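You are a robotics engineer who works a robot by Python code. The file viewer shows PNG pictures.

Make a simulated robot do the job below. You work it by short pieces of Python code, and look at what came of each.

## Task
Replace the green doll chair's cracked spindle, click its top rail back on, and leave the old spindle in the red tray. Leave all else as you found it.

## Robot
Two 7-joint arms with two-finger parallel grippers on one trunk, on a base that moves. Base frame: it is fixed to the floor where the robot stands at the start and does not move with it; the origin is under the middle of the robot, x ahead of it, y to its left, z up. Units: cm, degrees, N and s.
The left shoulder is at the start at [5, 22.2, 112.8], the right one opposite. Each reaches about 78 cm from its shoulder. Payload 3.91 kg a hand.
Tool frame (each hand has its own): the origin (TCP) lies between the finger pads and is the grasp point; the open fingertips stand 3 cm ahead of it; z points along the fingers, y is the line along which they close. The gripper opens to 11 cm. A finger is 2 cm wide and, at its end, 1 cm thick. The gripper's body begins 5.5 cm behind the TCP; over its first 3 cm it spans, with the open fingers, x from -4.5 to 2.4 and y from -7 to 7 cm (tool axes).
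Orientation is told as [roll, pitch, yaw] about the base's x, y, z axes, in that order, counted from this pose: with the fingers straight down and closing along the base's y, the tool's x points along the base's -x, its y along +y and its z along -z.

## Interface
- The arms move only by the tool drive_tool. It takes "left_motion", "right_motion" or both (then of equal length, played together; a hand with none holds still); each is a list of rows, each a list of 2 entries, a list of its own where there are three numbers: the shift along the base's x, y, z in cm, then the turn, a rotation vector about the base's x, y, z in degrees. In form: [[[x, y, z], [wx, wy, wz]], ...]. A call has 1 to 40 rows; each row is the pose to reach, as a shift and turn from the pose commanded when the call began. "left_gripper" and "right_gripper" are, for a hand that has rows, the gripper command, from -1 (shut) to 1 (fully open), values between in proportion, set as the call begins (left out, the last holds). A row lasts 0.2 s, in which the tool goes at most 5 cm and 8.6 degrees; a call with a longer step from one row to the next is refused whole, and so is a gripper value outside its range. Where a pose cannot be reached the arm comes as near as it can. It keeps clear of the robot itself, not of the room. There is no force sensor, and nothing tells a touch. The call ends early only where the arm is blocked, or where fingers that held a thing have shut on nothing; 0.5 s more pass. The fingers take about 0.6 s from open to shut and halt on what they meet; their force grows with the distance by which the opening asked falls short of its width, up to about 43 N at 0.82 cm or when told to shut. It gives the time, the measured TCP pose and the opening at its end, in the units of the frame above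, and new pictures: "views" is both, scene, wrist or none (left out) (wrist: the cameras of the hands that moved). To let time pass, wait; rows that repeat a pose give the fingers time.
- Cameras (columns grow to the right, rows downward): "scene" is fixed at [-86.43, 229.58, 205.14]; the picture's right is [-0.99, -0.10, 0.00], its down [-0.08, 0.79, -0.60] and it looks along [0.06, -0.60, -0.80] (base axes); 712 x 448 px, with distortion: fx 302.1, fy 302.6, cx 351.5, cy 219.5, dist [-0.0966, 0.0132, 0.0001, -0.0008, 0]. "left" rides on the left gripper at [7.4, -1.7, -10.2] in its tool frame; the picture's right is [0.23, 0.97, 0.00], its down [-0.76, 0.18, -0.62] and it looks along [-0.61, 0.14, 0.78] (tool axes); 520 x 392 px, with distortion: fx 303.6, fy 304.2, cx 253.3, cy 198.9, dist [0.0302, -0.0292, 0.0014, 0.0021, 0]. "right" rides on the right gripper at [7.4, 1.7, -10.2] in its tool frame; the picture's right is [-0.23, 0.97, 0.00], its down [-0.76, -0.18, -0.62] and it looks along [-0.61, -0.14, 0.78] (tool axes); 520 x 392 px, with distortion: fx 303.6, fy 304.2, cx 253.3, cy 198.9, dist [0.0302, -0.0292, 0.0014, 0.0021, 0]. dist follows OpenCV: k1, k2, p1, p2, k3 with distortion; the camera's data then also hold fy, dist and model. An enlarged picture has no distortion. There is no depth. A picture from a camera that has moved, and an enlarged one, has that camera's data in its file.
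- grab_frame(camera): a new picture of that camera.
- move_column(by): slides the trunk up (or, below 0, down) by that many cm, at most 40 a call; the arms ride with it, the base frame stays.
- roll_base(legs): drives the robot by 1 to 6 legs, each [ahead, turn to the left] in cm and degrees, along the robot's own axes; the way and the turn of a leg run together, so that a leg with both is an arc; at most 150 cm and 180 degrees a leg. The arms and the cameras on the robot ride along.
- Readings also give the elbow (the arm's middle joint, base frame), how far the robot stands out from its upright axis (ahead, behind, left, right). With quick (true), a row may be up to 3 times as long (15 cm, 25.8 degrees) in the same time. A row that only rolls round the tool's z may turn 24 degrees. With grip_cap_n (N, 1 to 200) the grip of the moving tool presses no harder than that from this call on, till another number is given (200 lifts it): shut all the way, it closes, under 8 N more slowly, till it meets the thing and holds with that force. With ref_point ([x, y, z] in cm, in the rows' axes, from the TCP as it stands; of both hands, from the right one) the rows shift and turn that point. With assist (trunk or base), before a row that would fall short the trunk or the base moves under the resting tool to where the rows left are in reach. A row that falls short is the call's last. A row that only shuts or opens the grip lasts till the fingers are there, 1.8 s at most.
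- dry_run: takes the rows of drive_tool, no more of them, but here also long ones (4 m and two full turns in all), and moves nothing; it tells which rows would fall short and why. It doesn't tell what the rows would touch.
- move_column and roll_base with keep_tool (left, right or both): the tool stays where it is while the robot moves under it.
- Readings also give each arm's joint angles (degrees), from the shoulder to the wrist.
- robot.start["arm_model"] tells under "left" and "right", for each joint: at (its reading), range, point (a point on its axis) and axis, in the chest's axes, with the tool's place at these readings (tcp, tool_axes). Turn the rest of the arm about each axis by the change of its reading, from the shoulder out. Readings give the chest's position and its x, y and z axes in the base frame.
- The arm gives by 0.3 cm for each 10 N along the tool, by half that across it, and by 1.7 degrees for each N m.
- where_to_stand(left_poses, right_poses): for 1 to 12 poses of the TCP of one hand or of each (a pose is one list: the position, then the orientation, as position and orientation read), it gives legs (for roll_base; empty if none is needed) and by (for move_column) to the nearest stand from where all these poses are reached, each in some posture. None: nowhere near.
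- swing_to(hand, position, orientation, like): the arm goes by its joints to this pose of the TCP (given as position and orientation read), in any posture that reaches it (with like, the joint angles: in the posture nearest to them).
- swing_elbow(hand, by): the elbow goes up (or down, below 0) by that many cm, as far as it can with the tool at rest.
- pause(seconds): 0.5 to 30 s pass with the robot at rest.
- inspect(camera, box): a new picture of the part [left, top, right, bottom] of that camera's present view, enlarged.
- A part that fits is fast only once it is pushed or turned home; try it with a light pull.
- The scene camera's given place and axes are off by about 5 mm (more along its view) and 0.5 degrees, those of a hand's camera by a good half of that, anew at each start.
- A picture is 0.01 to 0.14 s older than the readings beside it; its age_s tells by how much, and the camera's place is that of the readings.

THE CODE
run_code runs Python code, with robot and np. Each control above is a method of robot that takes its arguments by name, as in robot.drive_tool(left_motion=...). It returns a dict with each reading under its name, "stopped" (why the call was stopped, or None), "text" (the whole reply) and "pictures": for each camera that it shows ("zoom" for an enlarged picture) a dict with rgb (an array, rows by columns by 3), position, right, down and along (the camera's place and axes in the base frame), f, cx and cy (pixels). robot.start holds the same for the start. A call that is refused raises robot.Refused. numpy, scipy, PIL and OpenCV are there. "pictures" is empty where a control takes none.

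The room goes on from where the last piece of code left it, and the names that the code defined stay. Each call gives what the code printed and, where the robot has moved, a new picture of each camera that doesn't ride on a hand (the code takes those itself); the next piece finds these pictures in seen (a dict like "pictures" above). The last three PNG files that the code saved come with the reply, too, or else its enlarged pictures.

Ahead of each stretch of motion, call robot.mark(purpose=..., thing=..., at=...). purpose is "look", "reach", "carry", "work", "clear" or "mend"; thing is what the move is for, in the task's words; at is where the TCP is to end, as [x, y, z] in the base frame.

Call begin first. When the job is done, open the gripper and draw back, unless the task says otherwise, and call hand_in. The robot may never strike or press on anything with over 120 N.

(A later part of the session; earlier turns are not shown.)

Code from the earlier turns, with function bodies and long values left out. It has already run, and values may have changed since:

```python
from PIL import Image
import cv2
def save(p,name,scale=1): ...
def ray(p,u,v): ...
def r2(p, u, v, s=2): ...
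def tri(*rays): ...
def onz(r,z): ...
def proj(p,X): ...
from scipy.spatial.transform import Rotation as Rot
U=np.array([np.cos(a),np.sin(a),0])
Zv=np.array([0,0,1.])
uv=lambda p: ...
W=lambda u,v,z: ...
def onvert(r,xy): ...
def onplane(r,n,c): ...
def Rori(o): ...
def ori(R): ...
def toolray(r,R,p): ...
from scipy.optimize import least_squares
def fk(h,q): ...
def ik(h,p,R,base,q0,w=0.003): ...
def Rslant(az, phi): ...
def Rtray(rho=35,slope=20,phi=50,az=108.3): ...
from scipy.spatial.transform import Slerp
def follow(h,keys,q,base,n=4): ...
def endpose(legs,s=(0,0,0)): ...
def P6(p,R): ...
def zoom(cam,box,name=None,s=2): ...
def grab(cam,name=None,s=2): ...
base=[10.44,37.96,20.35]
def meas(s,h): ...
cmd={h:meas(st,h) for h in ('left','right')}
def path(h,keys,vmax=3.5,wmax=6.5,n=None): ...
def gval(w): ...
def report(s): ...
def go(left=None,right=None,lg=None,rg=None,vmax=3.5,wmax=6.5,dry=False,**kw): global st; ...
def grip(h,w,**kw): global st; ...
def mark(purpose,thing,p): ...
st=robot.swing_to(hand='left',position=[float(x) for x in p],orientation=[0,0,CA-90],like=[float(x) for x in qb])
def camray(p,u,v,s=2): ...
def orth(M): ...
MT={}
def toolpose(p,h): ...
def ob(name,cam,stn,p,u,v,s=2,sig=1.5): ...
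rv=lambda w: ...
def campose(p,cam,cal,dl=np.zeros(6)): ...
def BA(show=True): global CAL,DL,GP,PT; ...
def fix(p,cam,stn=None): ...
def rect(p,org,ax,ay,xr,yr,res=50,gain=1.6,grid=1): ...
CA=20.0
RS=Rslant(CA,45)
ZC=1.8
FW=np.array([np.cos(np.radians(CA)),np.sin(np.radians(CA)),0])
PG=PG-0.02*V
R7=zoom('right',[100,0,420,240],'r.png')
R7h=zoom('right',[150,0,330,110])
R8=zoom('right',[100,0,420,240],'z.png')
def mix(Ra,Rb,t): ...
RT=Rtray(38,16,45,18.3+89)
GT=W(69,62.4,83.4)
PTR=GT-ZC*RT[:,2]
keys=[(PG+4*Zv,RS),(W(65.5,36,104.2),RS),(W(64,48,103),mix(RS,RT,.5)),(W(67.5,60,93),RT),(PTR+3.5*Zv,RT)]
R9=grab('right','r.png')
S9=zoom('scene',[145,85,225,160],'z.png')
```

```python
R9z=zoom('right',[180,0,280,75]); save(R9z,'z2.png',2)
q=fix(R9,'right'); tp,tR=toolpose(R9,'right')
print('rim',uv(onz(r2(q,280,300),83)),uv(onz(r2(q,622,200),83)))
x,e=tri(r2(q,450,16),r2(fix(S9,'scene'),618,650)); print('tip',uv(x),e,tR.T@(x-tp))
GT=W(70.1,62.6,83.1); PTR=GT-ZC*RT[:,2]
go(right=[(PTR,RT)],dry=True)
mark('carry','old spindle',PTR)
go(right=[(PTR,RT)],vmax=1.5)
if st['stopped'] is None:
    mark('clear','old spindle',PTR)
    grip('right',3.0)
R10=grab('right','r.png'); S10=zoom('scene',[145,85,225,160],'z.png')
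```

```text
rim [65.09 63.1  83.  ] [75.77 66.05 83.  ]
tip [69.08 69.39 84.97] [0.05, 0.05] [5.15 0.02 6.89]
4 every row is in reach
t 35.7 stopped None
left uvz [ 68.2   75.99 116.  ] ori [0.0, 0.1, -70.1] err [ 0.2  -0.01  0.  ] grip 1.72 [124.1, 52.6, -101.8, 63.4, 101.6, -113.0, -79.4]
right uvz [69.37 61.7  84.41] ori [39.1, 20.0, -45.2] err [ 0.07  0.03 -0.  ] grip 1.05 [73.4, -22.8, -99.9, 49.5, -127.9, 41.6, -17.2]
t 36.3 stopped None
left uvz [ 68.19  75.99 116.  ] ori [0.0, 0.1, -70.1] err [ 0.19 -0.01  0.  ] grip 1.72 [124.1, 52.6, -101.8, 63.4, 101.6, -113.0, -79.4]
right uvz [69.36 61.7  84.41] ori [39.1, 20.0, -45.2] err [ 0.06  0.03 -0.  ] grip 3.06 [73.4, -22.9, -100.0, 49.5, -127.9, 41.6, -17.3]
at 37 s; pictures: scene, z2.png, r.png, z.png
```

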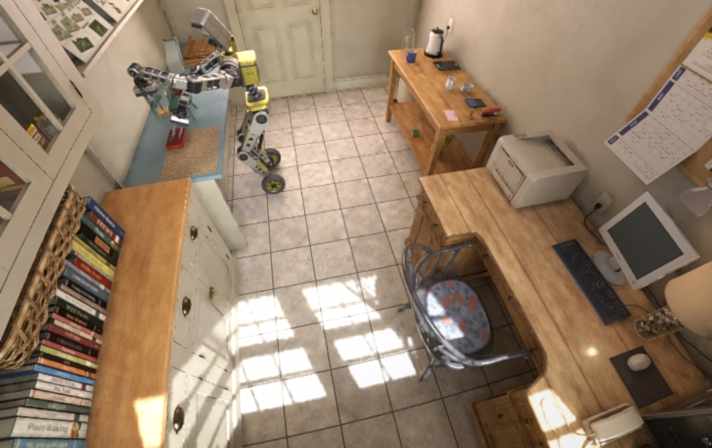

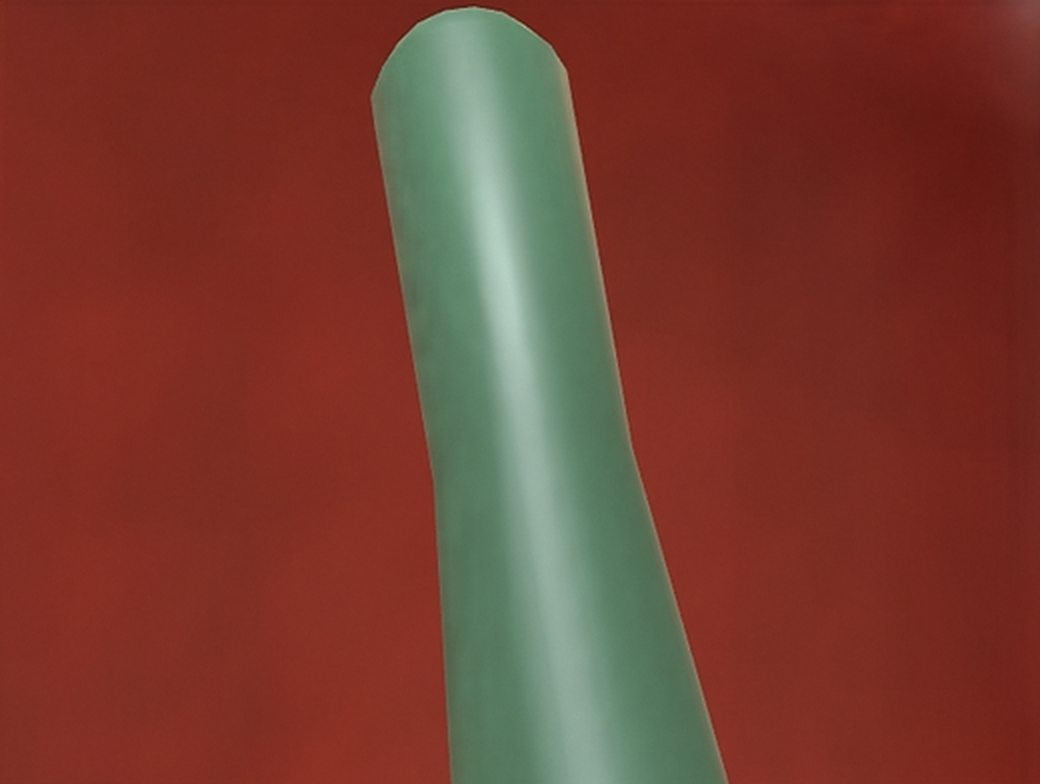

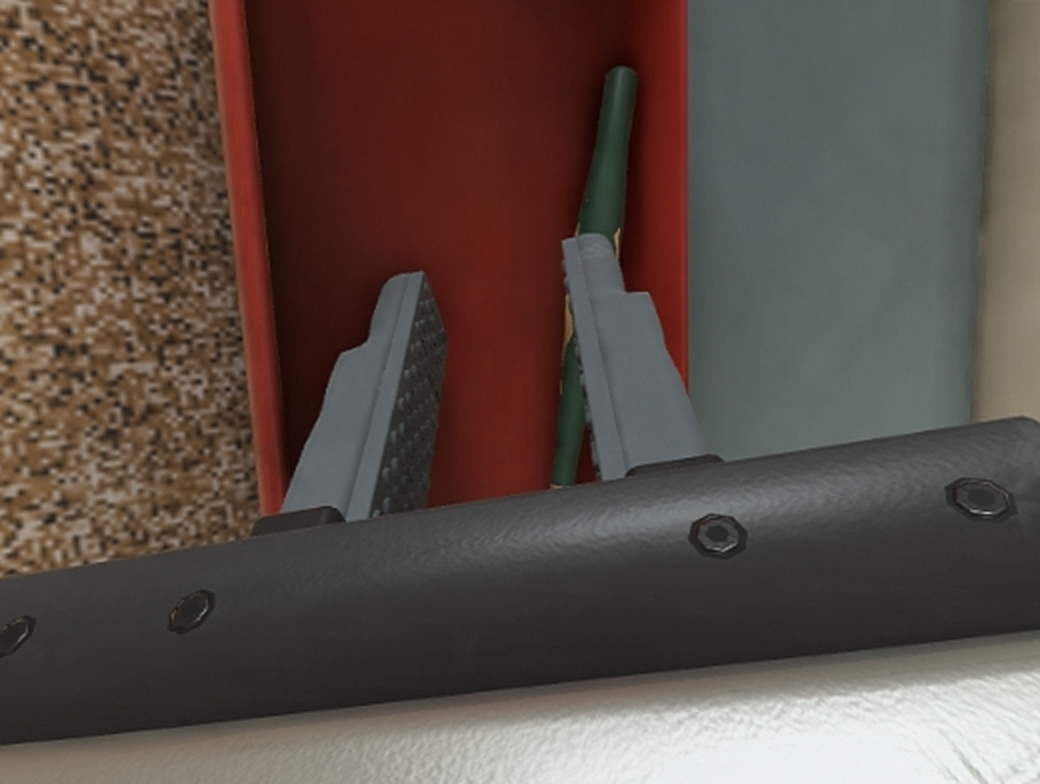

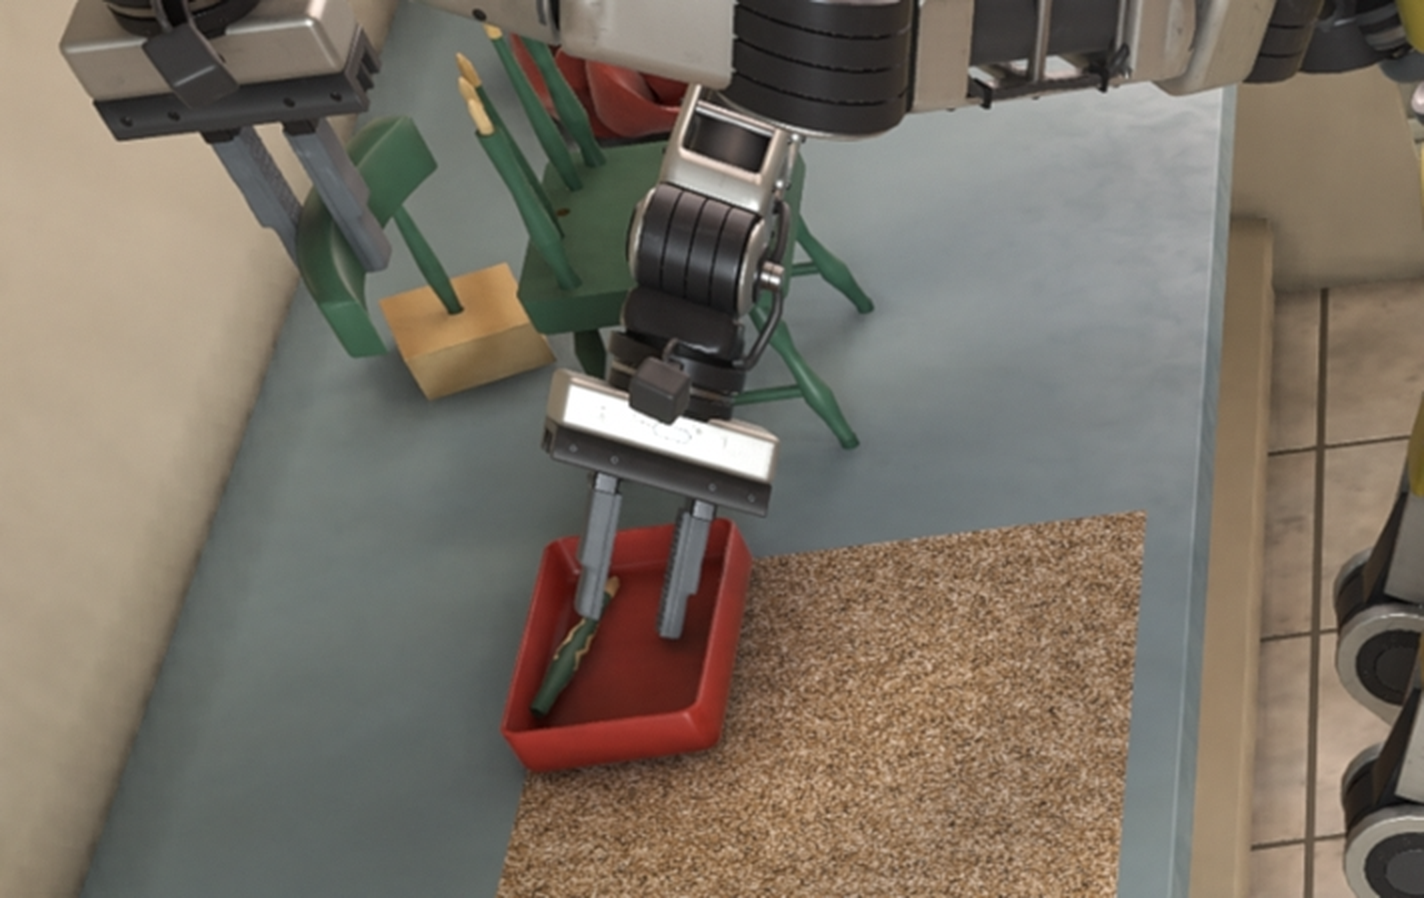

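```python
def boxpts(x,y,z,n=5): return np.array(np.meshgrid(np.linspace(*x,n),np.linspace(*y,n),np.linspace(*z,n))).reshape(3,-1).T
def handpts(w): return np.vstack([boxpts((-2.4,2.4),(-5.4,5.4),(-10.5,-5.4),7),boxpts((-5,-2),(-1.6,1.6),(-10,-6.5),3),boxpts((6,10),(0,3.6),(-13,-9),3),boxpts((-1,1),(w/2,w/2+1.4),(-5.5,3)),boxpts((-1,1),(-w/2-1.4,-w/2),(-5.5,3)),boxpts((-4,4),(-4,4),(-23,-11))])
CF=Rot.from_euler('z',CA,degrees=True).as_matrix(); CC=W(68.3,36,0)
def clear(p,R,P):
    X=p+P@R.T; Y=(X-CC)@CF
    d=np.linalg.norm(np.maximum(np.abs(Y-[0,0,86.3])-[7.4,8.3,6.3],0),axis=1).min()
    for n in ('pR','s1','s3','s4','pL'):
        d=min(d,np.hypot(np.linalg.norm(X[:,:2]-PT[n][:2],axis=1),np.maximum(X[:,2]-104.5,0)).min()-.8)
    return d
def chk(h,keys,P,**kw):
    p0,R0_=cmd[h]; print([round(float(clear(p0+r[0],rv(r[1])@R0_,P)),1) for r in path(h,keys,**kw)])
AZ=18.3+40; RP=Rslant(AZ,45); FP=np.array([np.cos(np.radians(AZ)),np.sin(np.radians(AZ)),0])
SPR=W(85.55,27.73,88.06); PS=SPR-ZC*RP[:,2]
keys=[(W(67.5,59,93),RT),(W(64,48,101),mix(RS,RT,.5)),(W(64,33,102),Rslant(CA+5,45)),(W(69.5,20,99),Rslant(CA+28,45)),(PS-8*FP+3*Zv,RP),(PS-3.5*FP,RP)]
chk('right',keys+[(PS,RP)],handpts(3)); follow('right',[cmd['right']]+keys+[(PS,RP)],np.array(st['right_joint angles']),base,1)
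go(right=keys+[(PS,RP),(PS+4*Zv,RP)],dry=True)
```

```text
[4.8, 5.8, 6.7, 7.1, 7.2, 6.8, 6.4, 6.1, 6.3, 5.5, 5.1, 4.6, 4.9, 5.2, 4.9, 5.1, 5.8, 5.3, 4.2, 3.8, 3.8, 4.3, 4.8, 4.6, 3.7, 3.2, 3.5, 1.5, 0.9, 0.9]
   [  84.  -13.  -94.   71. -126.   53.  -11.] 0.0 [ 56.  21. 109.] [ 59.  49. 107.]
   [ 104.   -2.  -96.   96. -112.   75.  -40.] 0.0 [ 56.  15. 120.] [ 54.  43. 117.]
   [ 119.   17. -110.  124. -118.   77.  -71.] 0.0 [ 54.   5. 126.] [ 51.  31. 115.]
   [ 120.   52. -126.  126. -123.   41. -117.] 0.0 [ 46. -11. 122.] [ 58.  13. 112.]
   [ 109.   39. -130.   99. -108.   19. -142.] 0.01 [ 51.  -6. 119.] [ 68.  13. 106.]
   [ 103.   30. -129.   86. -103.   16. -146.] 0.0 [ 54.  -2. 117.] [ 72.  16. 103.]
   [  98.   25. -124.   77.  -91.   18. -158.] 0.0 [ 56.   1. 116.] [ 74.  18. 103.]
31 every row is in reach
at 37 s; pictures: scene
```

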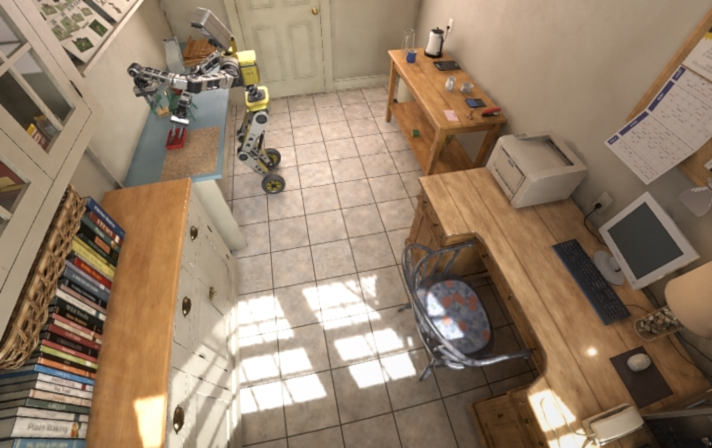

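```python
AZ=18.3+42; RP=Rslant(AZ,45); FP=np.array([np.cos(np.radians(AZ)),np.sin(np.radians(AZ)),0])
SPR=W(85.55,27.73,88.15); PS=SPR-ZC*RP[:,2]
keys=[(W(67.5,59,93),RT),(W(64,48,101),mix(RS,RT,.5)),(W(64,33,102),Rslant(CA+5,45)),(W(69.5,20,100),Rslant(CA+28,45)),(PS-8*FP+5.5*Zv,RP),(PS-3*FP+2.2*Zv,RP)]
chk('right',keys+[(PS,RP)],handpts(3))
rows=path('right',keys+[(PS,RP),(PS+4*Zv,RP)]); t=robot.dry_run(right_motion=rows)['text']; print(t)
if 'every row' in t:
    mark('reach','new spindle',PS)
    go(right=keys)
    st11=st; R11=grab('right','r.png'); S11=zoom('scene',[140,70,220,160],'z.png'); R11z=zoom('right',[100,0,420,260])
    tp,tR=toolpose(R11z,'right'); print(uv(tp))
    Image.fromarray(rect(fix(R11z,'right'),np.r_[SPR[:2],0],RP[:,1],Zv,(-4,4),(81,96),res=60,grid=.5,gain=1.2)).save('z2.png')
```

```text
[4.8, 5.8, 6.7, 7.1, 7.2, 6.8, 6.4, 6.1, 6.3, 5.5, 5.1, 4.6, 4.9, 5.2, 4.9, 5.1, 5.8, 5.4, 4.2, 3.8, 3.8, 4.3, 4.8, 4.6, 4.5, 3.7, 3.8, 2.5, 1.2, 1.2]
every row is in reach
t 43.0 stopped None
left uvz [ 68.19  75.98 116.  ] ori [0.0, 0.1, -70.1] err [ 0.19 -0.02  0.  ] grip 1.72 [124.1, 52.6, -101.8, 63.4, 101.6, -113.0, -79.4]
right uvz [82.39 24.87 91.69] ori [0.0, -45.3, 60.1] err [ 0.01 -0.    0.07] grip 3.06 [101.0, 32.6, -121.9, 85.7, -93.6, 21.1, -159.5]
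[82.53 24.88 91.59]
at 43 s; pictures: scene, r.png, z.png, z2.png
```

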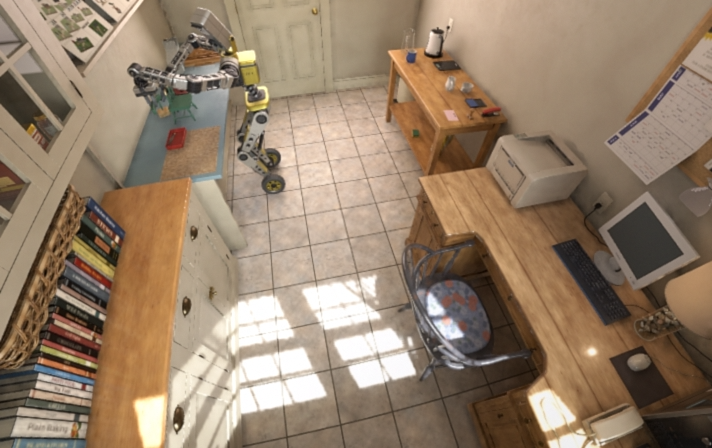

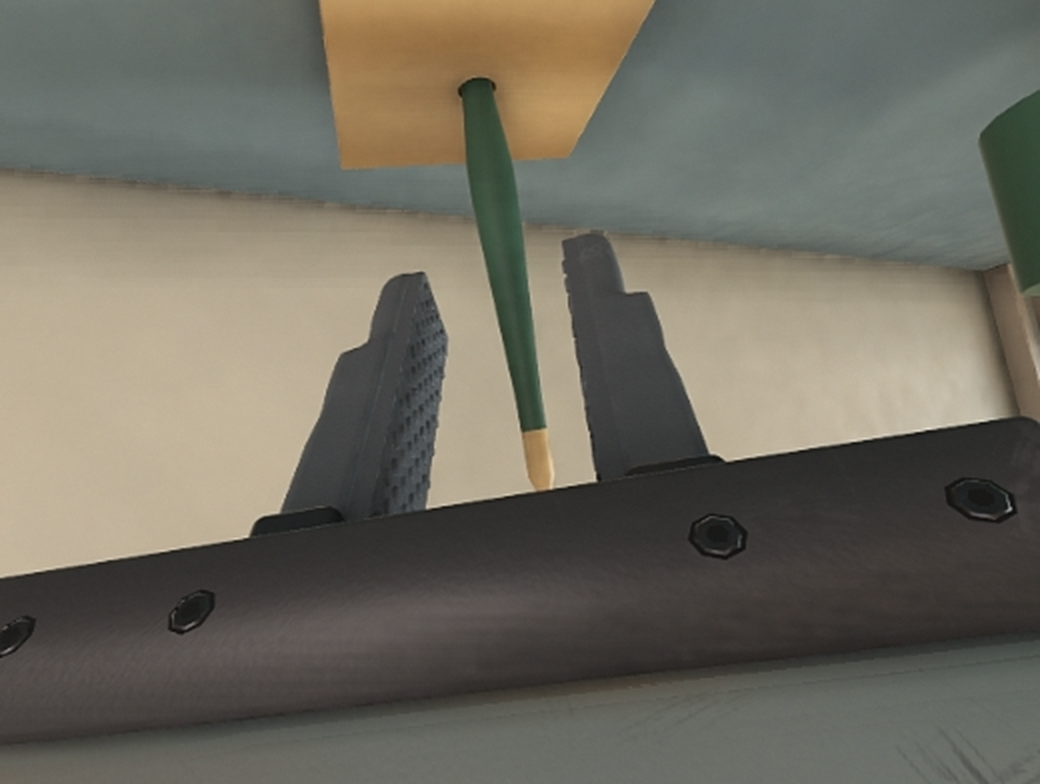

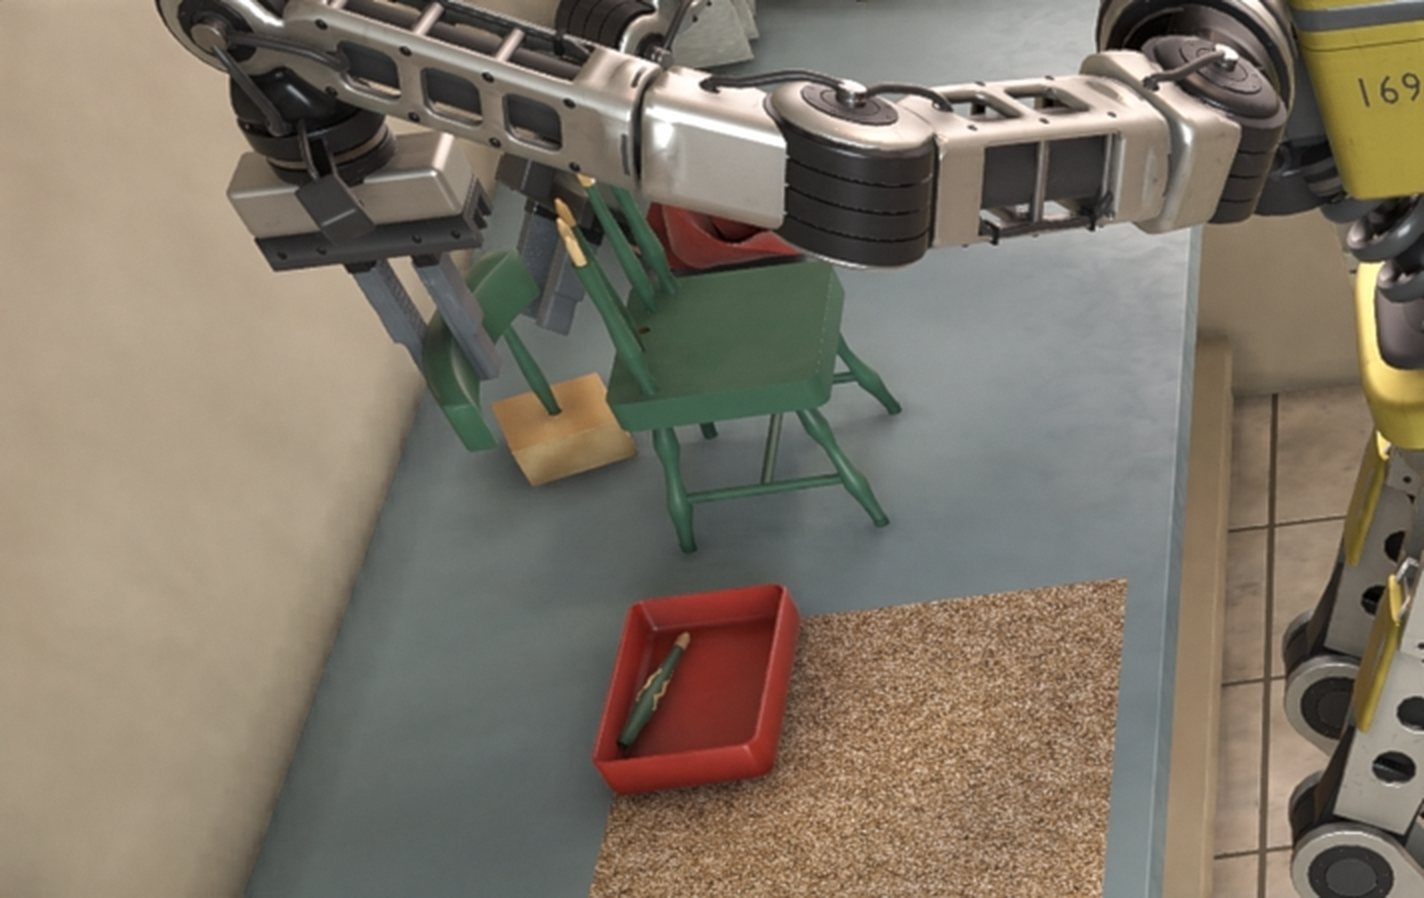

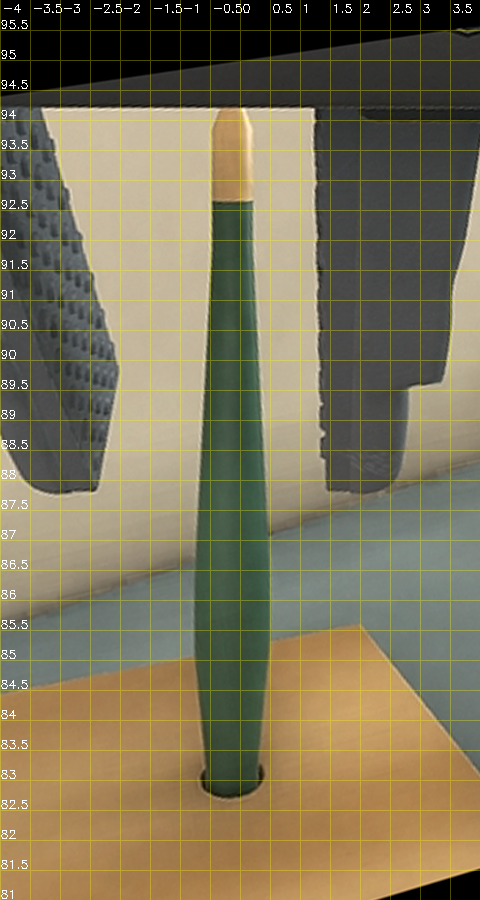

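```python
SPR=W(85.55,27.73,87.7)-0.04*RP[:,1]; PS=SPR-ZC*RP[:,2]
keys=[(PS-1.0*FP+1.2*Zv,RP),(PS,RP)]
chk('right',keys,handpts(3),vmax=1.3)
go(right=keys,vmax=1.3,rg=2.2)
R12a=zoom('right',[100,0,420,240],'z.png')
grip('right',0,grip_cap_n=25)
R12=zoom('right',[100,0,420,240],'r.png'); print(uv(toolpose(R12,'right')[0]))
mark('carry','new spindle',PG-0.76*Zv)
go(right=[(PS+3.5*Zv,RP)],vmax=1.2)
R13=zoom('right',[100,0,420,240],'z2.png'); R13z=zoom('right',[180,0,280,75])
```

```text
[2.7, 2.1, 1.4, 1.2, 1.2, 1.2]
t 44.5 stopped None
left uvz [ 68.19  75.99 115.99] ori [0.0, 0.1, -70.1] err [ 0.19 -0.01 -0.01] grip 1.72 [124.1, 52.6, -101.8, 63.4, 101.6, -113.0, -79.4]
right uvz [84.63 26.92 88.99] ori [0.0, -45.3, 60.1] err [0.   0.07 0.02] grip 2.16 [95.2, 26.6, -119.8, 76.0, -89.7, 20.1, -164.9]
t 45.5 stopped None
left uvz [ 68.19  75.99 116.  ] ori [0.0, 0.1, -70.1] err [ 0.19 -0.01  0.  ] grip 1.72 [124.1, 52.6, -101.8, 63.4, 101.6, -113.0, -79.4]
right uvz [84.65 26.86 88.99] ori [0.0, -45.2, 60.4] err [0.02 0.01 0.02] grip 1.14 [94.9, 26.8, -119.3, 75.8, -88.7, 20.3, -166.5]
[84.69 26.9  88.96]
t 46.9 stopped None
left uvz [ 68.19  75.99 115.99] ori [-0.1, 0.1, -70.1] err [ 0.19 -0.01 -0.01] grip 1.72 [125.3, 52.5, -104.1, 63.5, 102.8, -112.1, -79.5]
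right uvz [84.7  26.93 92.45] ori [0.0, -45.1, 60.5] err [ 0.07  0.08 -0.02] grip 1.14 [99.3, 27.7, -119.0, 77.9, -85.3, 23.2, -167.7]
at 47 s; pictures: scene, z.png, r.png, z2.png
```

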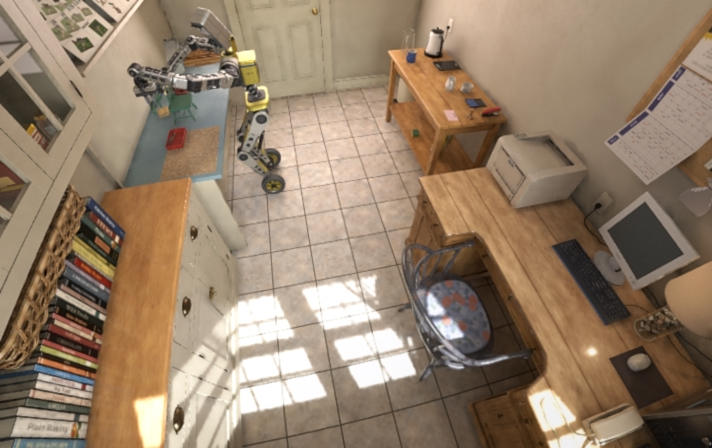

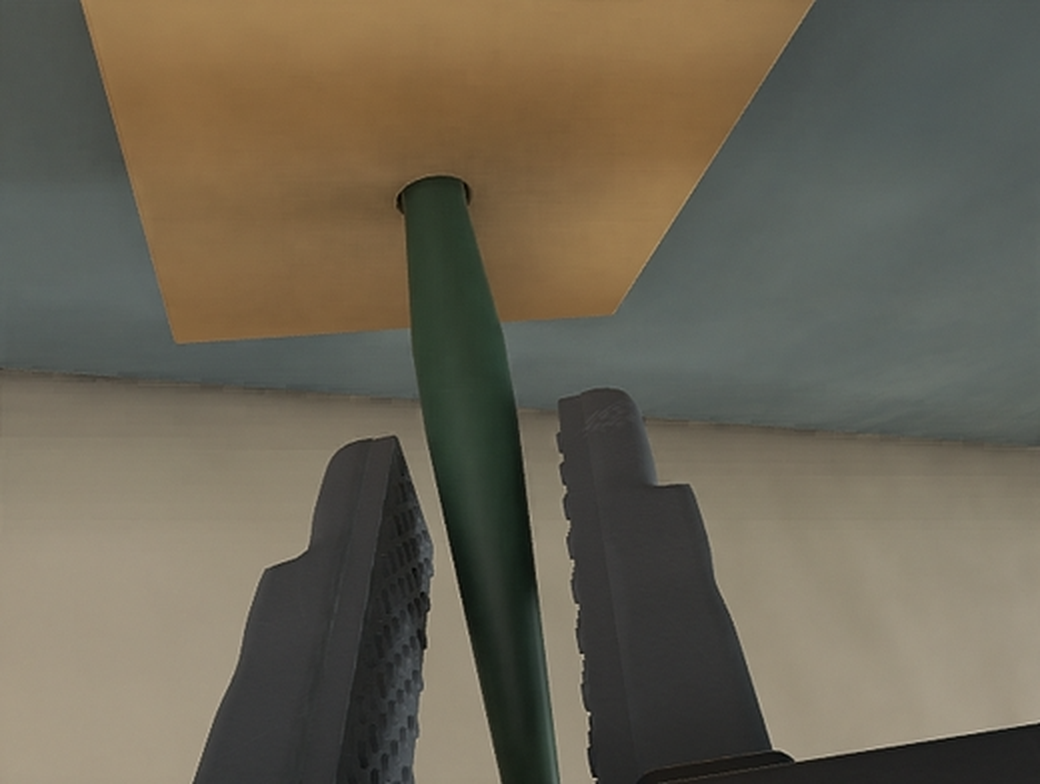

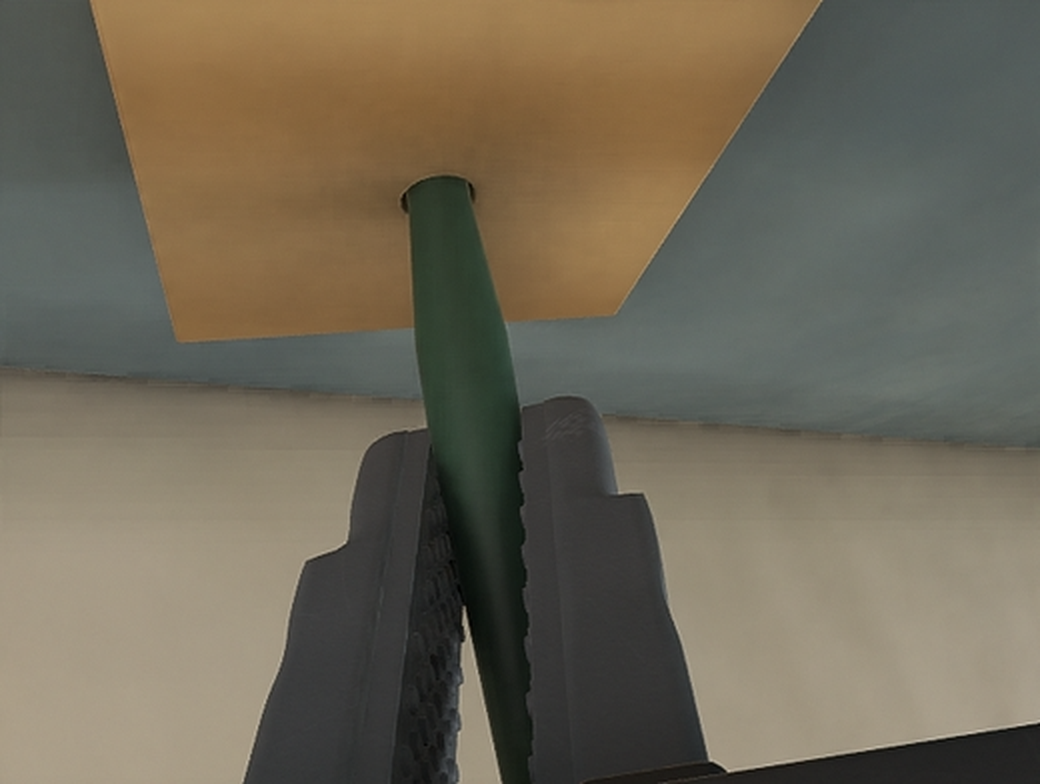

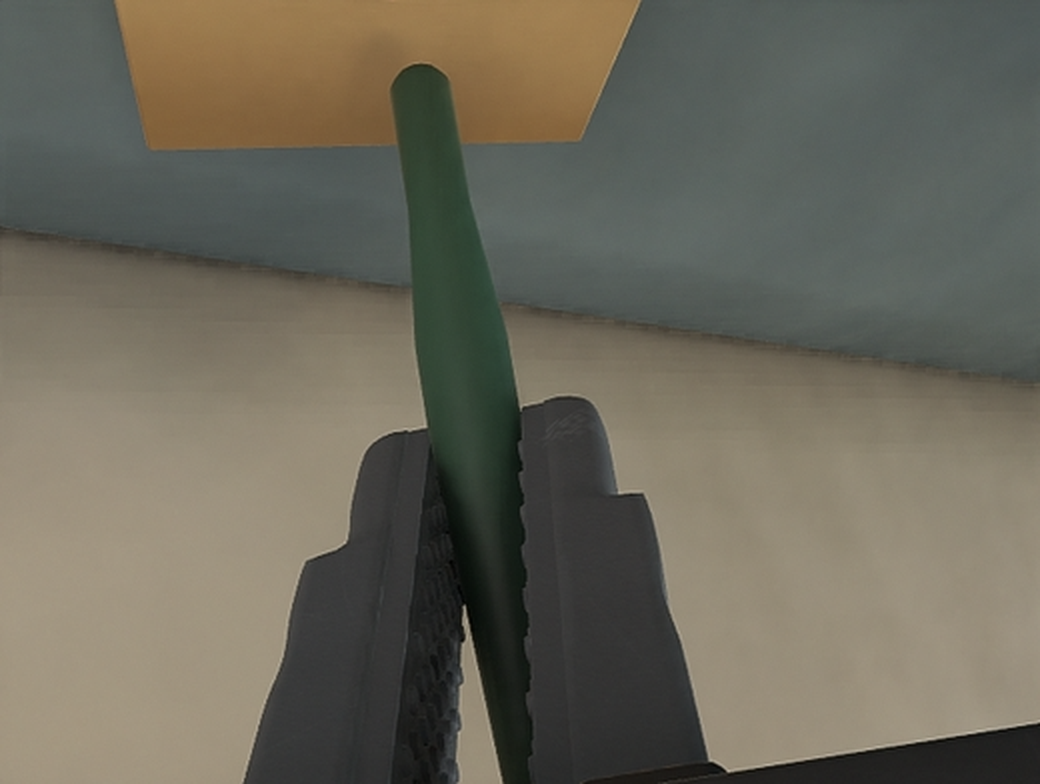

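```python
PH=np.r_[PG[:2],100.9]
sp=np.array([[0,0,ZC]])+np.linspace(-6.9,6.5,14)[:,None]*np.array([.7071,0,.7071])
keys=[(W(84,26.6,102),Rslant(18.3+38,45)),(W(81.5,29.5,109.5),Rslant(18.3+25,45)),(W(76.5,34.3,110.5),Rslant(CA+4,45)),(np.r_[PG[:2],108.3],RS),(PH,RS)]
chk('right',keys,np.vstack([handpts(1.14),sp]),vmax=2.3)
t=robot.dry_run(right_motion=path('right',keys,vmax=2.3))['text']; print(t)
```

```text
[2.9, 3.8, 3.7, 3.4, 3.2, 3.3, 4.0, 5.2, 5.7, 6.2, 6.3, 4.9, 3.4, 1.3, 0.1, 0.0, -0.0, -0.0, -0.0]
every row is in reach
at 47 s; pictures: scene
```

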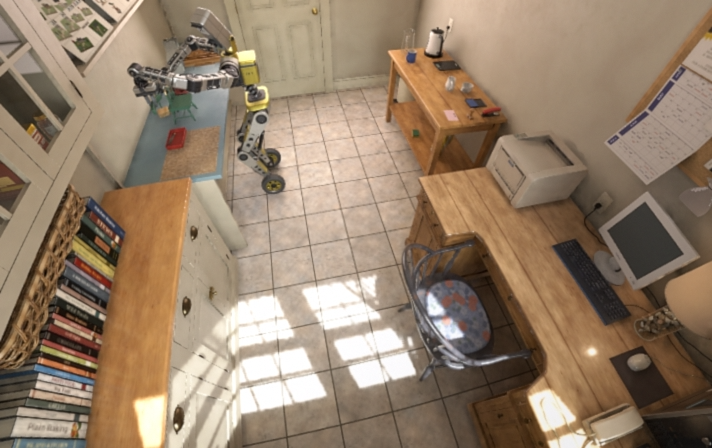

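```python
keys=[(W(84,26.6,102),Rslant(18.3+38,45)),(W(81.5,29.5,109.5),Rslant(18.3+24,45)),(W(76,34.6,111),Rslant(CA+2,45)),(np.r_[PG[:2],108.8],RS),(PH,RS)]
go(right=keys,vmax=2.0)
st14=st; R14=zoom('right',[100,0,420,240],'r.png'); R14z=zoom('right',[180,0,280,75],'z.png'); S14=zoom('scene',[155,80,195,112],'z2.png')
print(uv(toolpose(R14,'right')[0]),uv(PH))
```

```text
t 51.6 stopped None
left uvz [ 68.2   75.98 115.98] ori [0.0, 0.1, -70.1] err [ 0.2  -0.02 -0.02] grip 1.72 [125.3, 52.5, -104.1, 63.5, 102.8, -112.1, -79.5]
right uvz [ 72.26  34.83 100.9 ] ori [0.1, -45.0, 20.4] err [-0.05  0.09  0.  ] grip 1.14 [127.8, 3.9, -127.4, 104.1, -109.1, 56.0, -71.3]
[ 72.31  34.79 100.82] [ 72.31  34.74 100.9 ]
at 52 s; pictures: scene, r.png, z.png, z2.png
```

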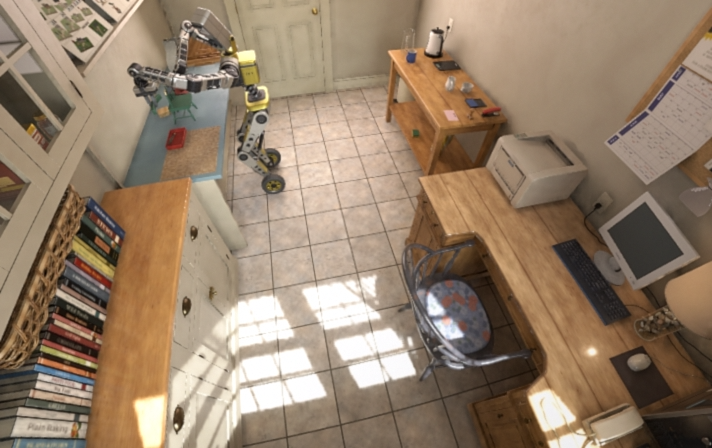

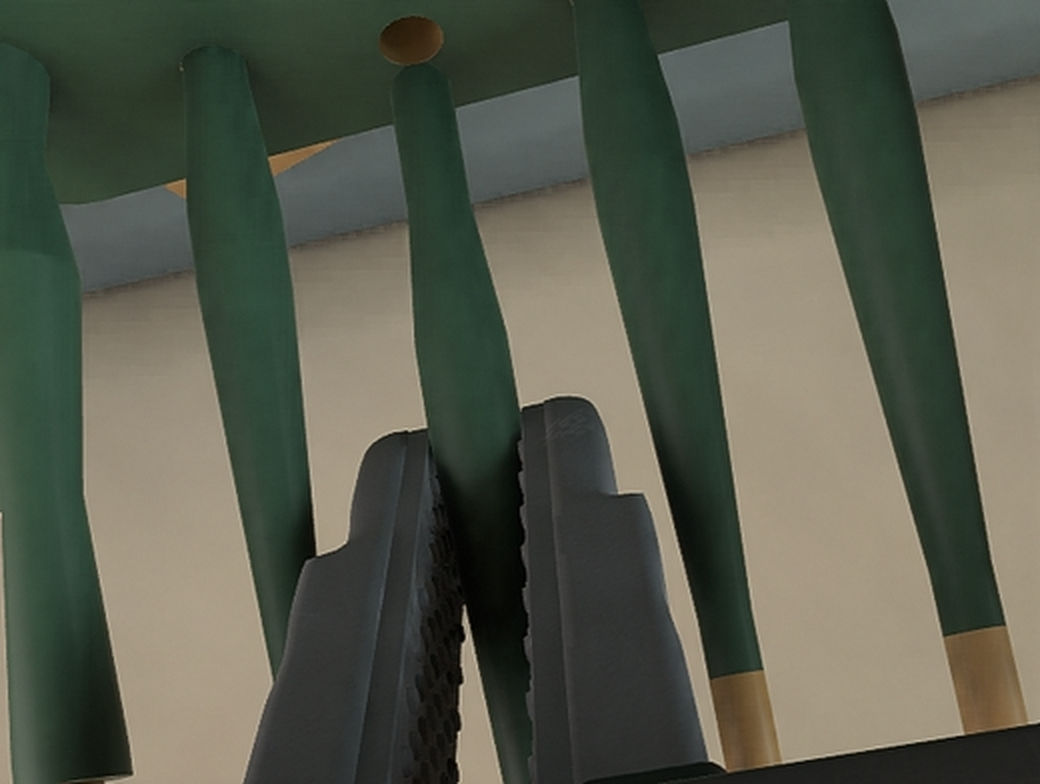

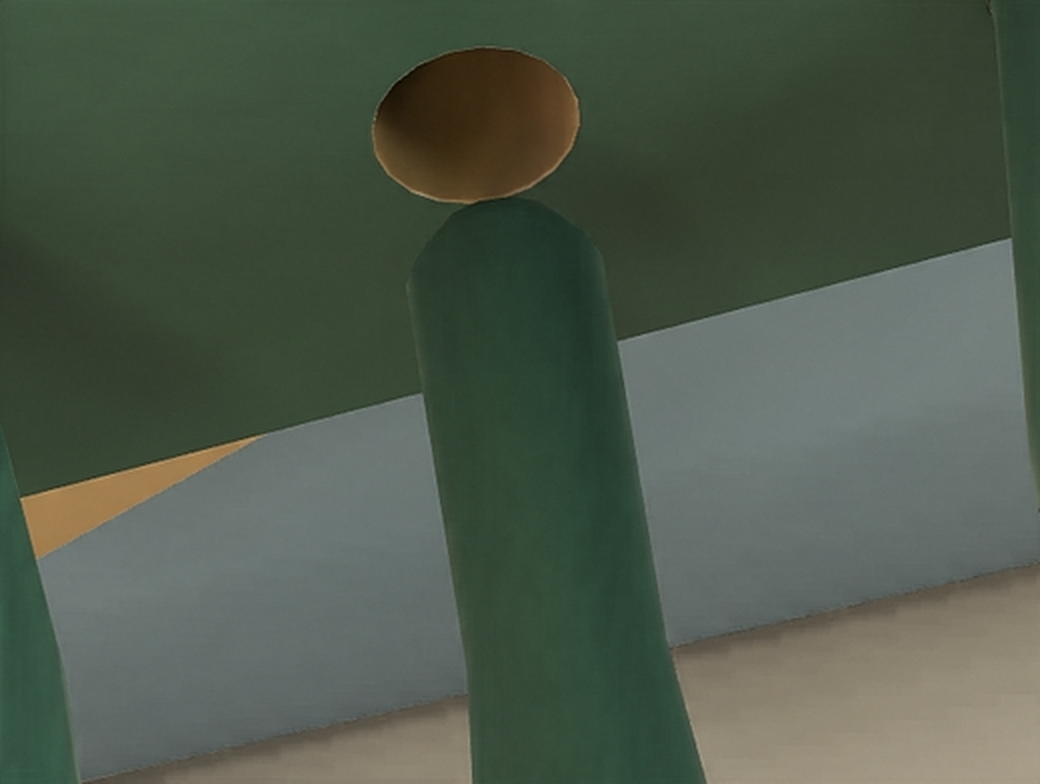

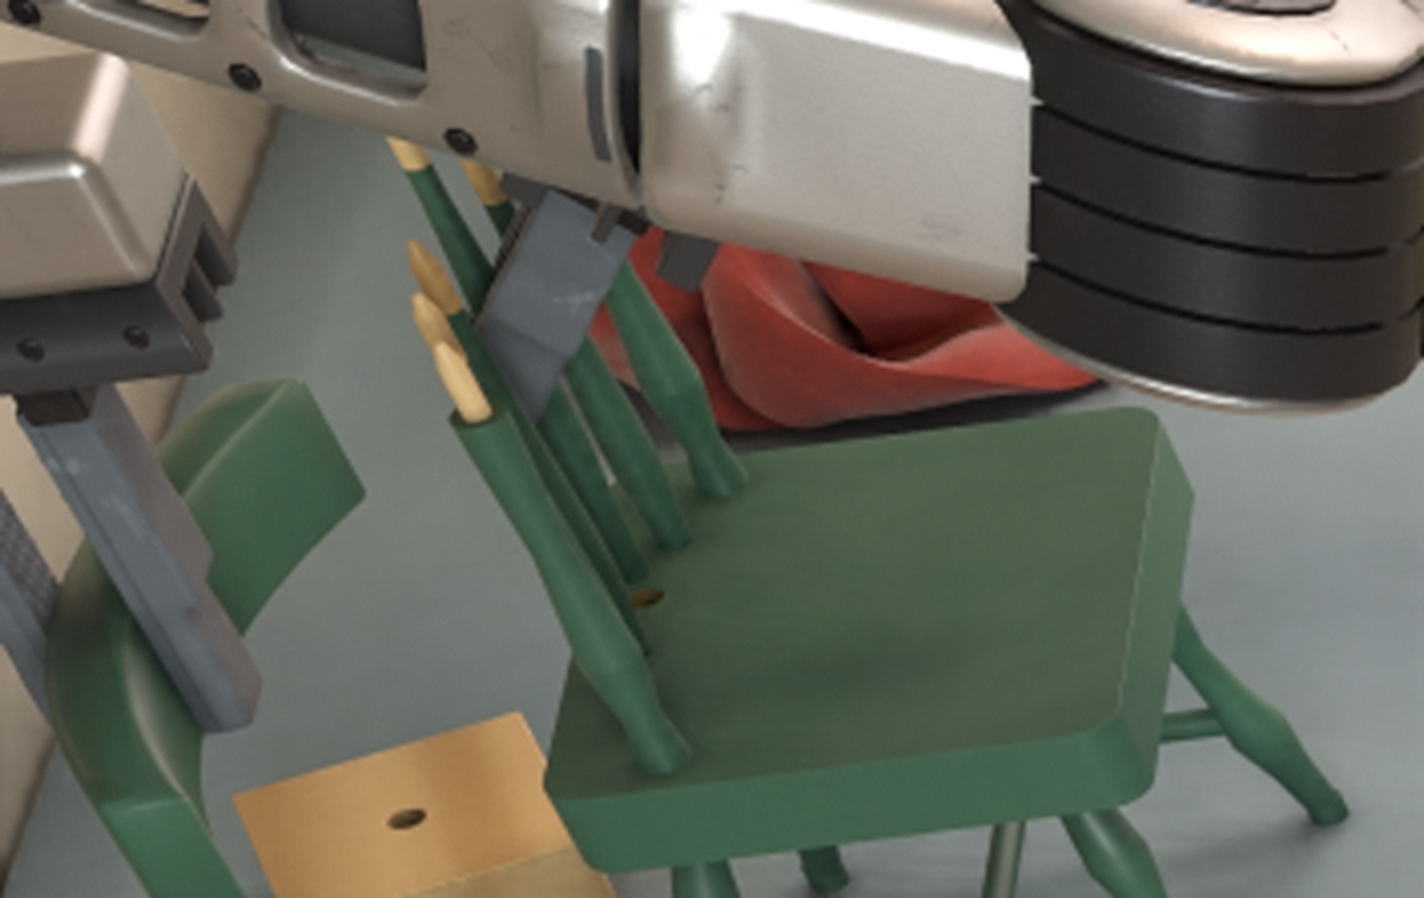

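```python
def nominal(p,cam,tp,tR):
    q=dict(p); C=tR@MT[cam][1]@rv(CAL[cam][3:]); q.update(position=tp+tR@(MT[cam][0]+CAL[cam][:3]),right=C[:,0],down=C[:,1],along=C[:,2]); return q
R45=Rslant(0,45)
from scipy.ndimage import map_coordinates, gaussian_filter1d
def edge(q,x,y,zs,hw=0.15):
    ys=np.linspace(y-hw,y+hw,121); out=[]
    for z_ in zs:
        prof=0
        for dz in np.linspace(-.05,.05,5):
            px=proj(q,np.c_[np.full(121,x),ys,np.full(121,z_+dz)])
            prof=prof+np.stack([map_coordinates(q['rgb'][:,:,c].astype(float),[px[:,1],px[:,0]],order=1) for c in range(3)],1)
        g=np.linalg.norm(gaussian_filter1d(prof,5,axis=0,order=1),axis=1); out.append(ys[g.argmax()])
    return np.array(out)
np.set_printoptions(precision=3,suppress=True)
N=lambda p: nominal(p,'right',np.zeros(3),R45)
print('cam',N(R14z)['position'])
for nm,p,zs in [('old',R9z,np.linspace(-8.2,-7.2,6)),('new13',R13z,np.linspace(-7.4,-6.4,6)),('new14',R14z,np.linspace(-7.4,-6.4,6))]:
    a_=edge(N(p),1.273,-.45,zs);b_=edge(N(p),1.273,.45,zs); print(nm,(a_+b_)/2,b_-a_,(b_-a_).mean())
for nm,p,dz in [('R7',R7,0),('R8',R8,-.8),('R14',R14,-1.48)]:
    zs=np.linspace(-4.1,-3.1,6)+dz*0.3
    e=[edge(N(p),1.273,y,zs,.2).mean() for y in (-3.5,-2.3,-.62,.62,2.2,3.4)]; print(nm,(e[0]+e[1])/2,(e[2]+e[3])/2,(e[4]+e[5])/2,'span',(e[4]+e[5]-e[0]-e[1])/2)
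im=R14z['rgb'].astype(int); m=((im[:,:,0]-im[:,:,1])>-4).astype(np.uint8); m[115:]=0
cn=max(cv2.findContours(m,0,1)[0],key=len)[:,0]
for zz in (-8.3,-8.4,-8.5):
    P=np.array([onz(ray(N(R14z),u,v),zz) for u,v in cn])[:,:2]
    s=least_squares(lambda x:np.linalg.norm(P-x[:2],axis=1)-x[2],[1.2,0,.5]); print(zz,s.x,s.fun.std())
a_=rect(N(R14z),np.array([1.273,0,0]),np.array([0,1.,0]),Zv,(-1,1),(-9.2,-6.2),res=250,grid=.1,gain=2)
b_=rect(N(R7h),np.array([1.273,0,0]),np.array([0,1.,0]),Zv,(-1,1),(-7.7,-4.7),res=250,grid=.1,gain=2.5)
Image.fromarray(np.hstack([a_[:750],b_[:750]])).save('z.png')
Image.fromarray(rect(fix(S14,'scene'),W(0,34.78,0),U,Zv,(70,77),(90,107),res=60,grid=.5,gain=2)).save('z2.png')
```

```text
cam [-11.562   1.67    2.018]
old [-0.025 -0.025 -0.024 -0.022 -0.022 -0.022] [0.895 0.895 0.898 0.895 0.895 0.895] 0.8954166666666667
new13 [-0.003 -0.003 -0.005 -0.004 -0.009 -0.006] [0.88  0.88  0.88  0.883 0.878 0.883] 0.8804166666666667
new14 [-0.009 -0.012 -0.006 -0.009 -0.009 -0.01 ] [0.828 0.85  0.887 0.888 0.888 0.885] 0.8708333333333335
R7 -2.9777777777777783 -0.010277777777777775 2.733055555555555 span 5.710833333333333
R8 -2.9883333333333333 -0.01055555555555554 2.727222222222222 span 5.7155555555555555
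R14 -2.958333333333333 -0.028055555555555556 2.736944444444445 span 5.695277777777778
-8.3 [ 1.23  -0.013  0.463] 0.004445926073843028
-8.4 [ 1.354 -0.029  0.468] 0.004489015704783983
-8.5 [ 1.478 -0.046  0.472] 0.004532105335724981
at 52 s; pictures: z.png, z2.png
```

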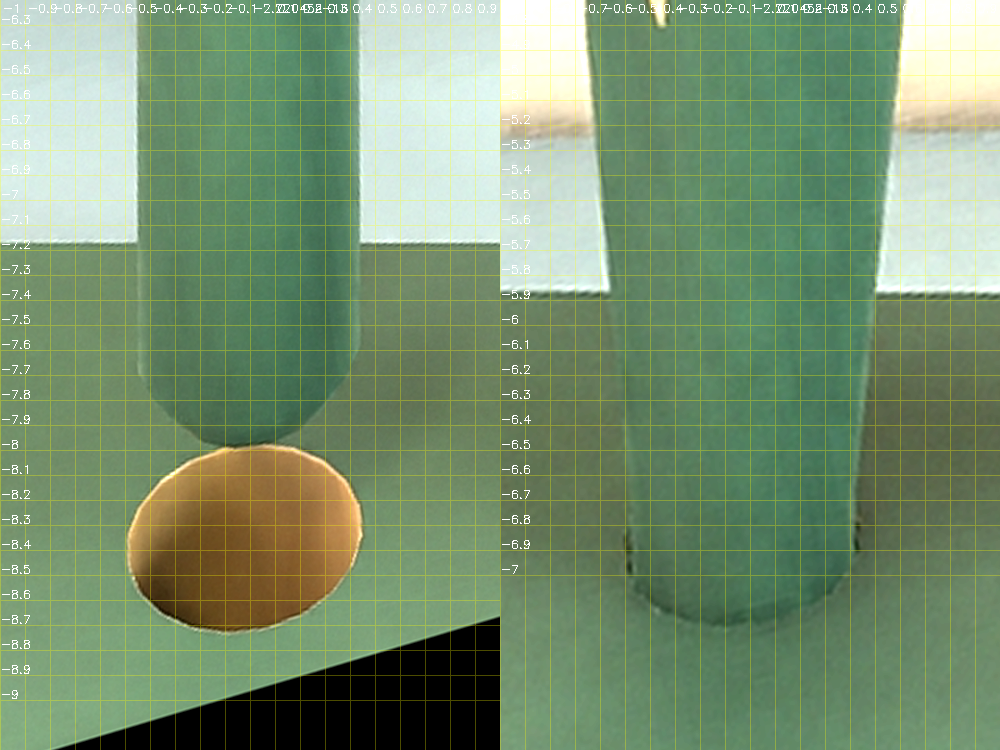

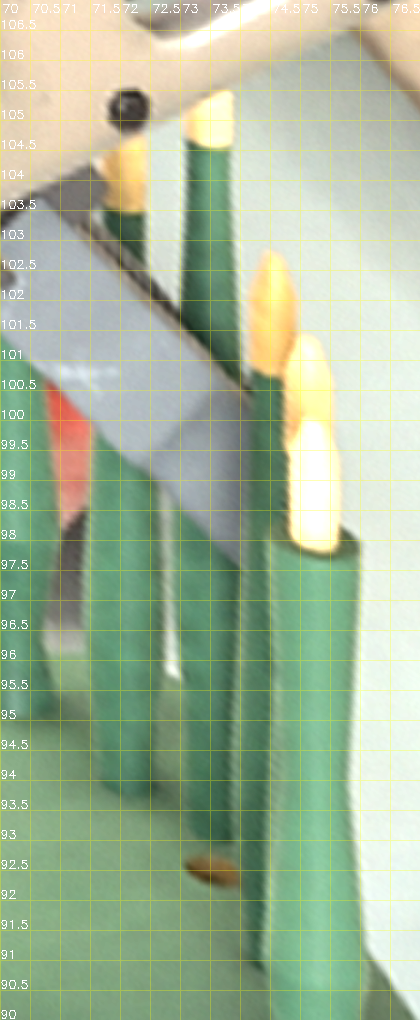

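```python
PH2=PH-0.01*RS[:,1]-0.01*FW-0.95*Zv
mark('work','new spindle',np.r_[PH2[:2],98.5])
go(right=[(PH2,RS)],vmax=0.3)
R15=zoom('right',[100,0,420,240],'r.png'); R15z=zoom('right',[180,0,280,75],'z.png'); S15=zoom('scene',[155,80,195,112])
print(uv(toolpose(R15,'right')[0]),uv(PH2))
a_=rect(N(R14z),np.array([1.273,0,0]),np.array([0,1.,0]),Zv,(-1,1),(-9,-5.8),res=250,grid=.2,gain=2)
b_=rect(N(R15z),np.array([1.273,0,0]),np.array([0,1.,0]),Zv,(-1,1),(-9,-5.8),res=250,grid=.2,gain=2)
Image.fromarray(np.hstack([a_,b_])).save('z2.png')
```

```text
t 53.1 stopped None
left uvz [ 68.205  75.976 115.97 ] ori [0.0, 0.1, -70.1] err [ 0.205 -0.024 -0.03 ] grip 1.72 [125.3, 52.5, -104.1, 63.5, 102.8, -112.1, -79.5]
right uvz [ 72.309  34.848 100.   ] ori [0.1, -45.0, 20.3] err [0.011 0.116 0.05 ] grip 1.14 [126.7, 3.5, -128.0, 104.1, -110.6, 55.9, -69.9]
[72.361 34.825 99.978] [72.298 34.732 99.95 ]
at 53 s; pictures: scene, r.png, z.png, z2.png
```

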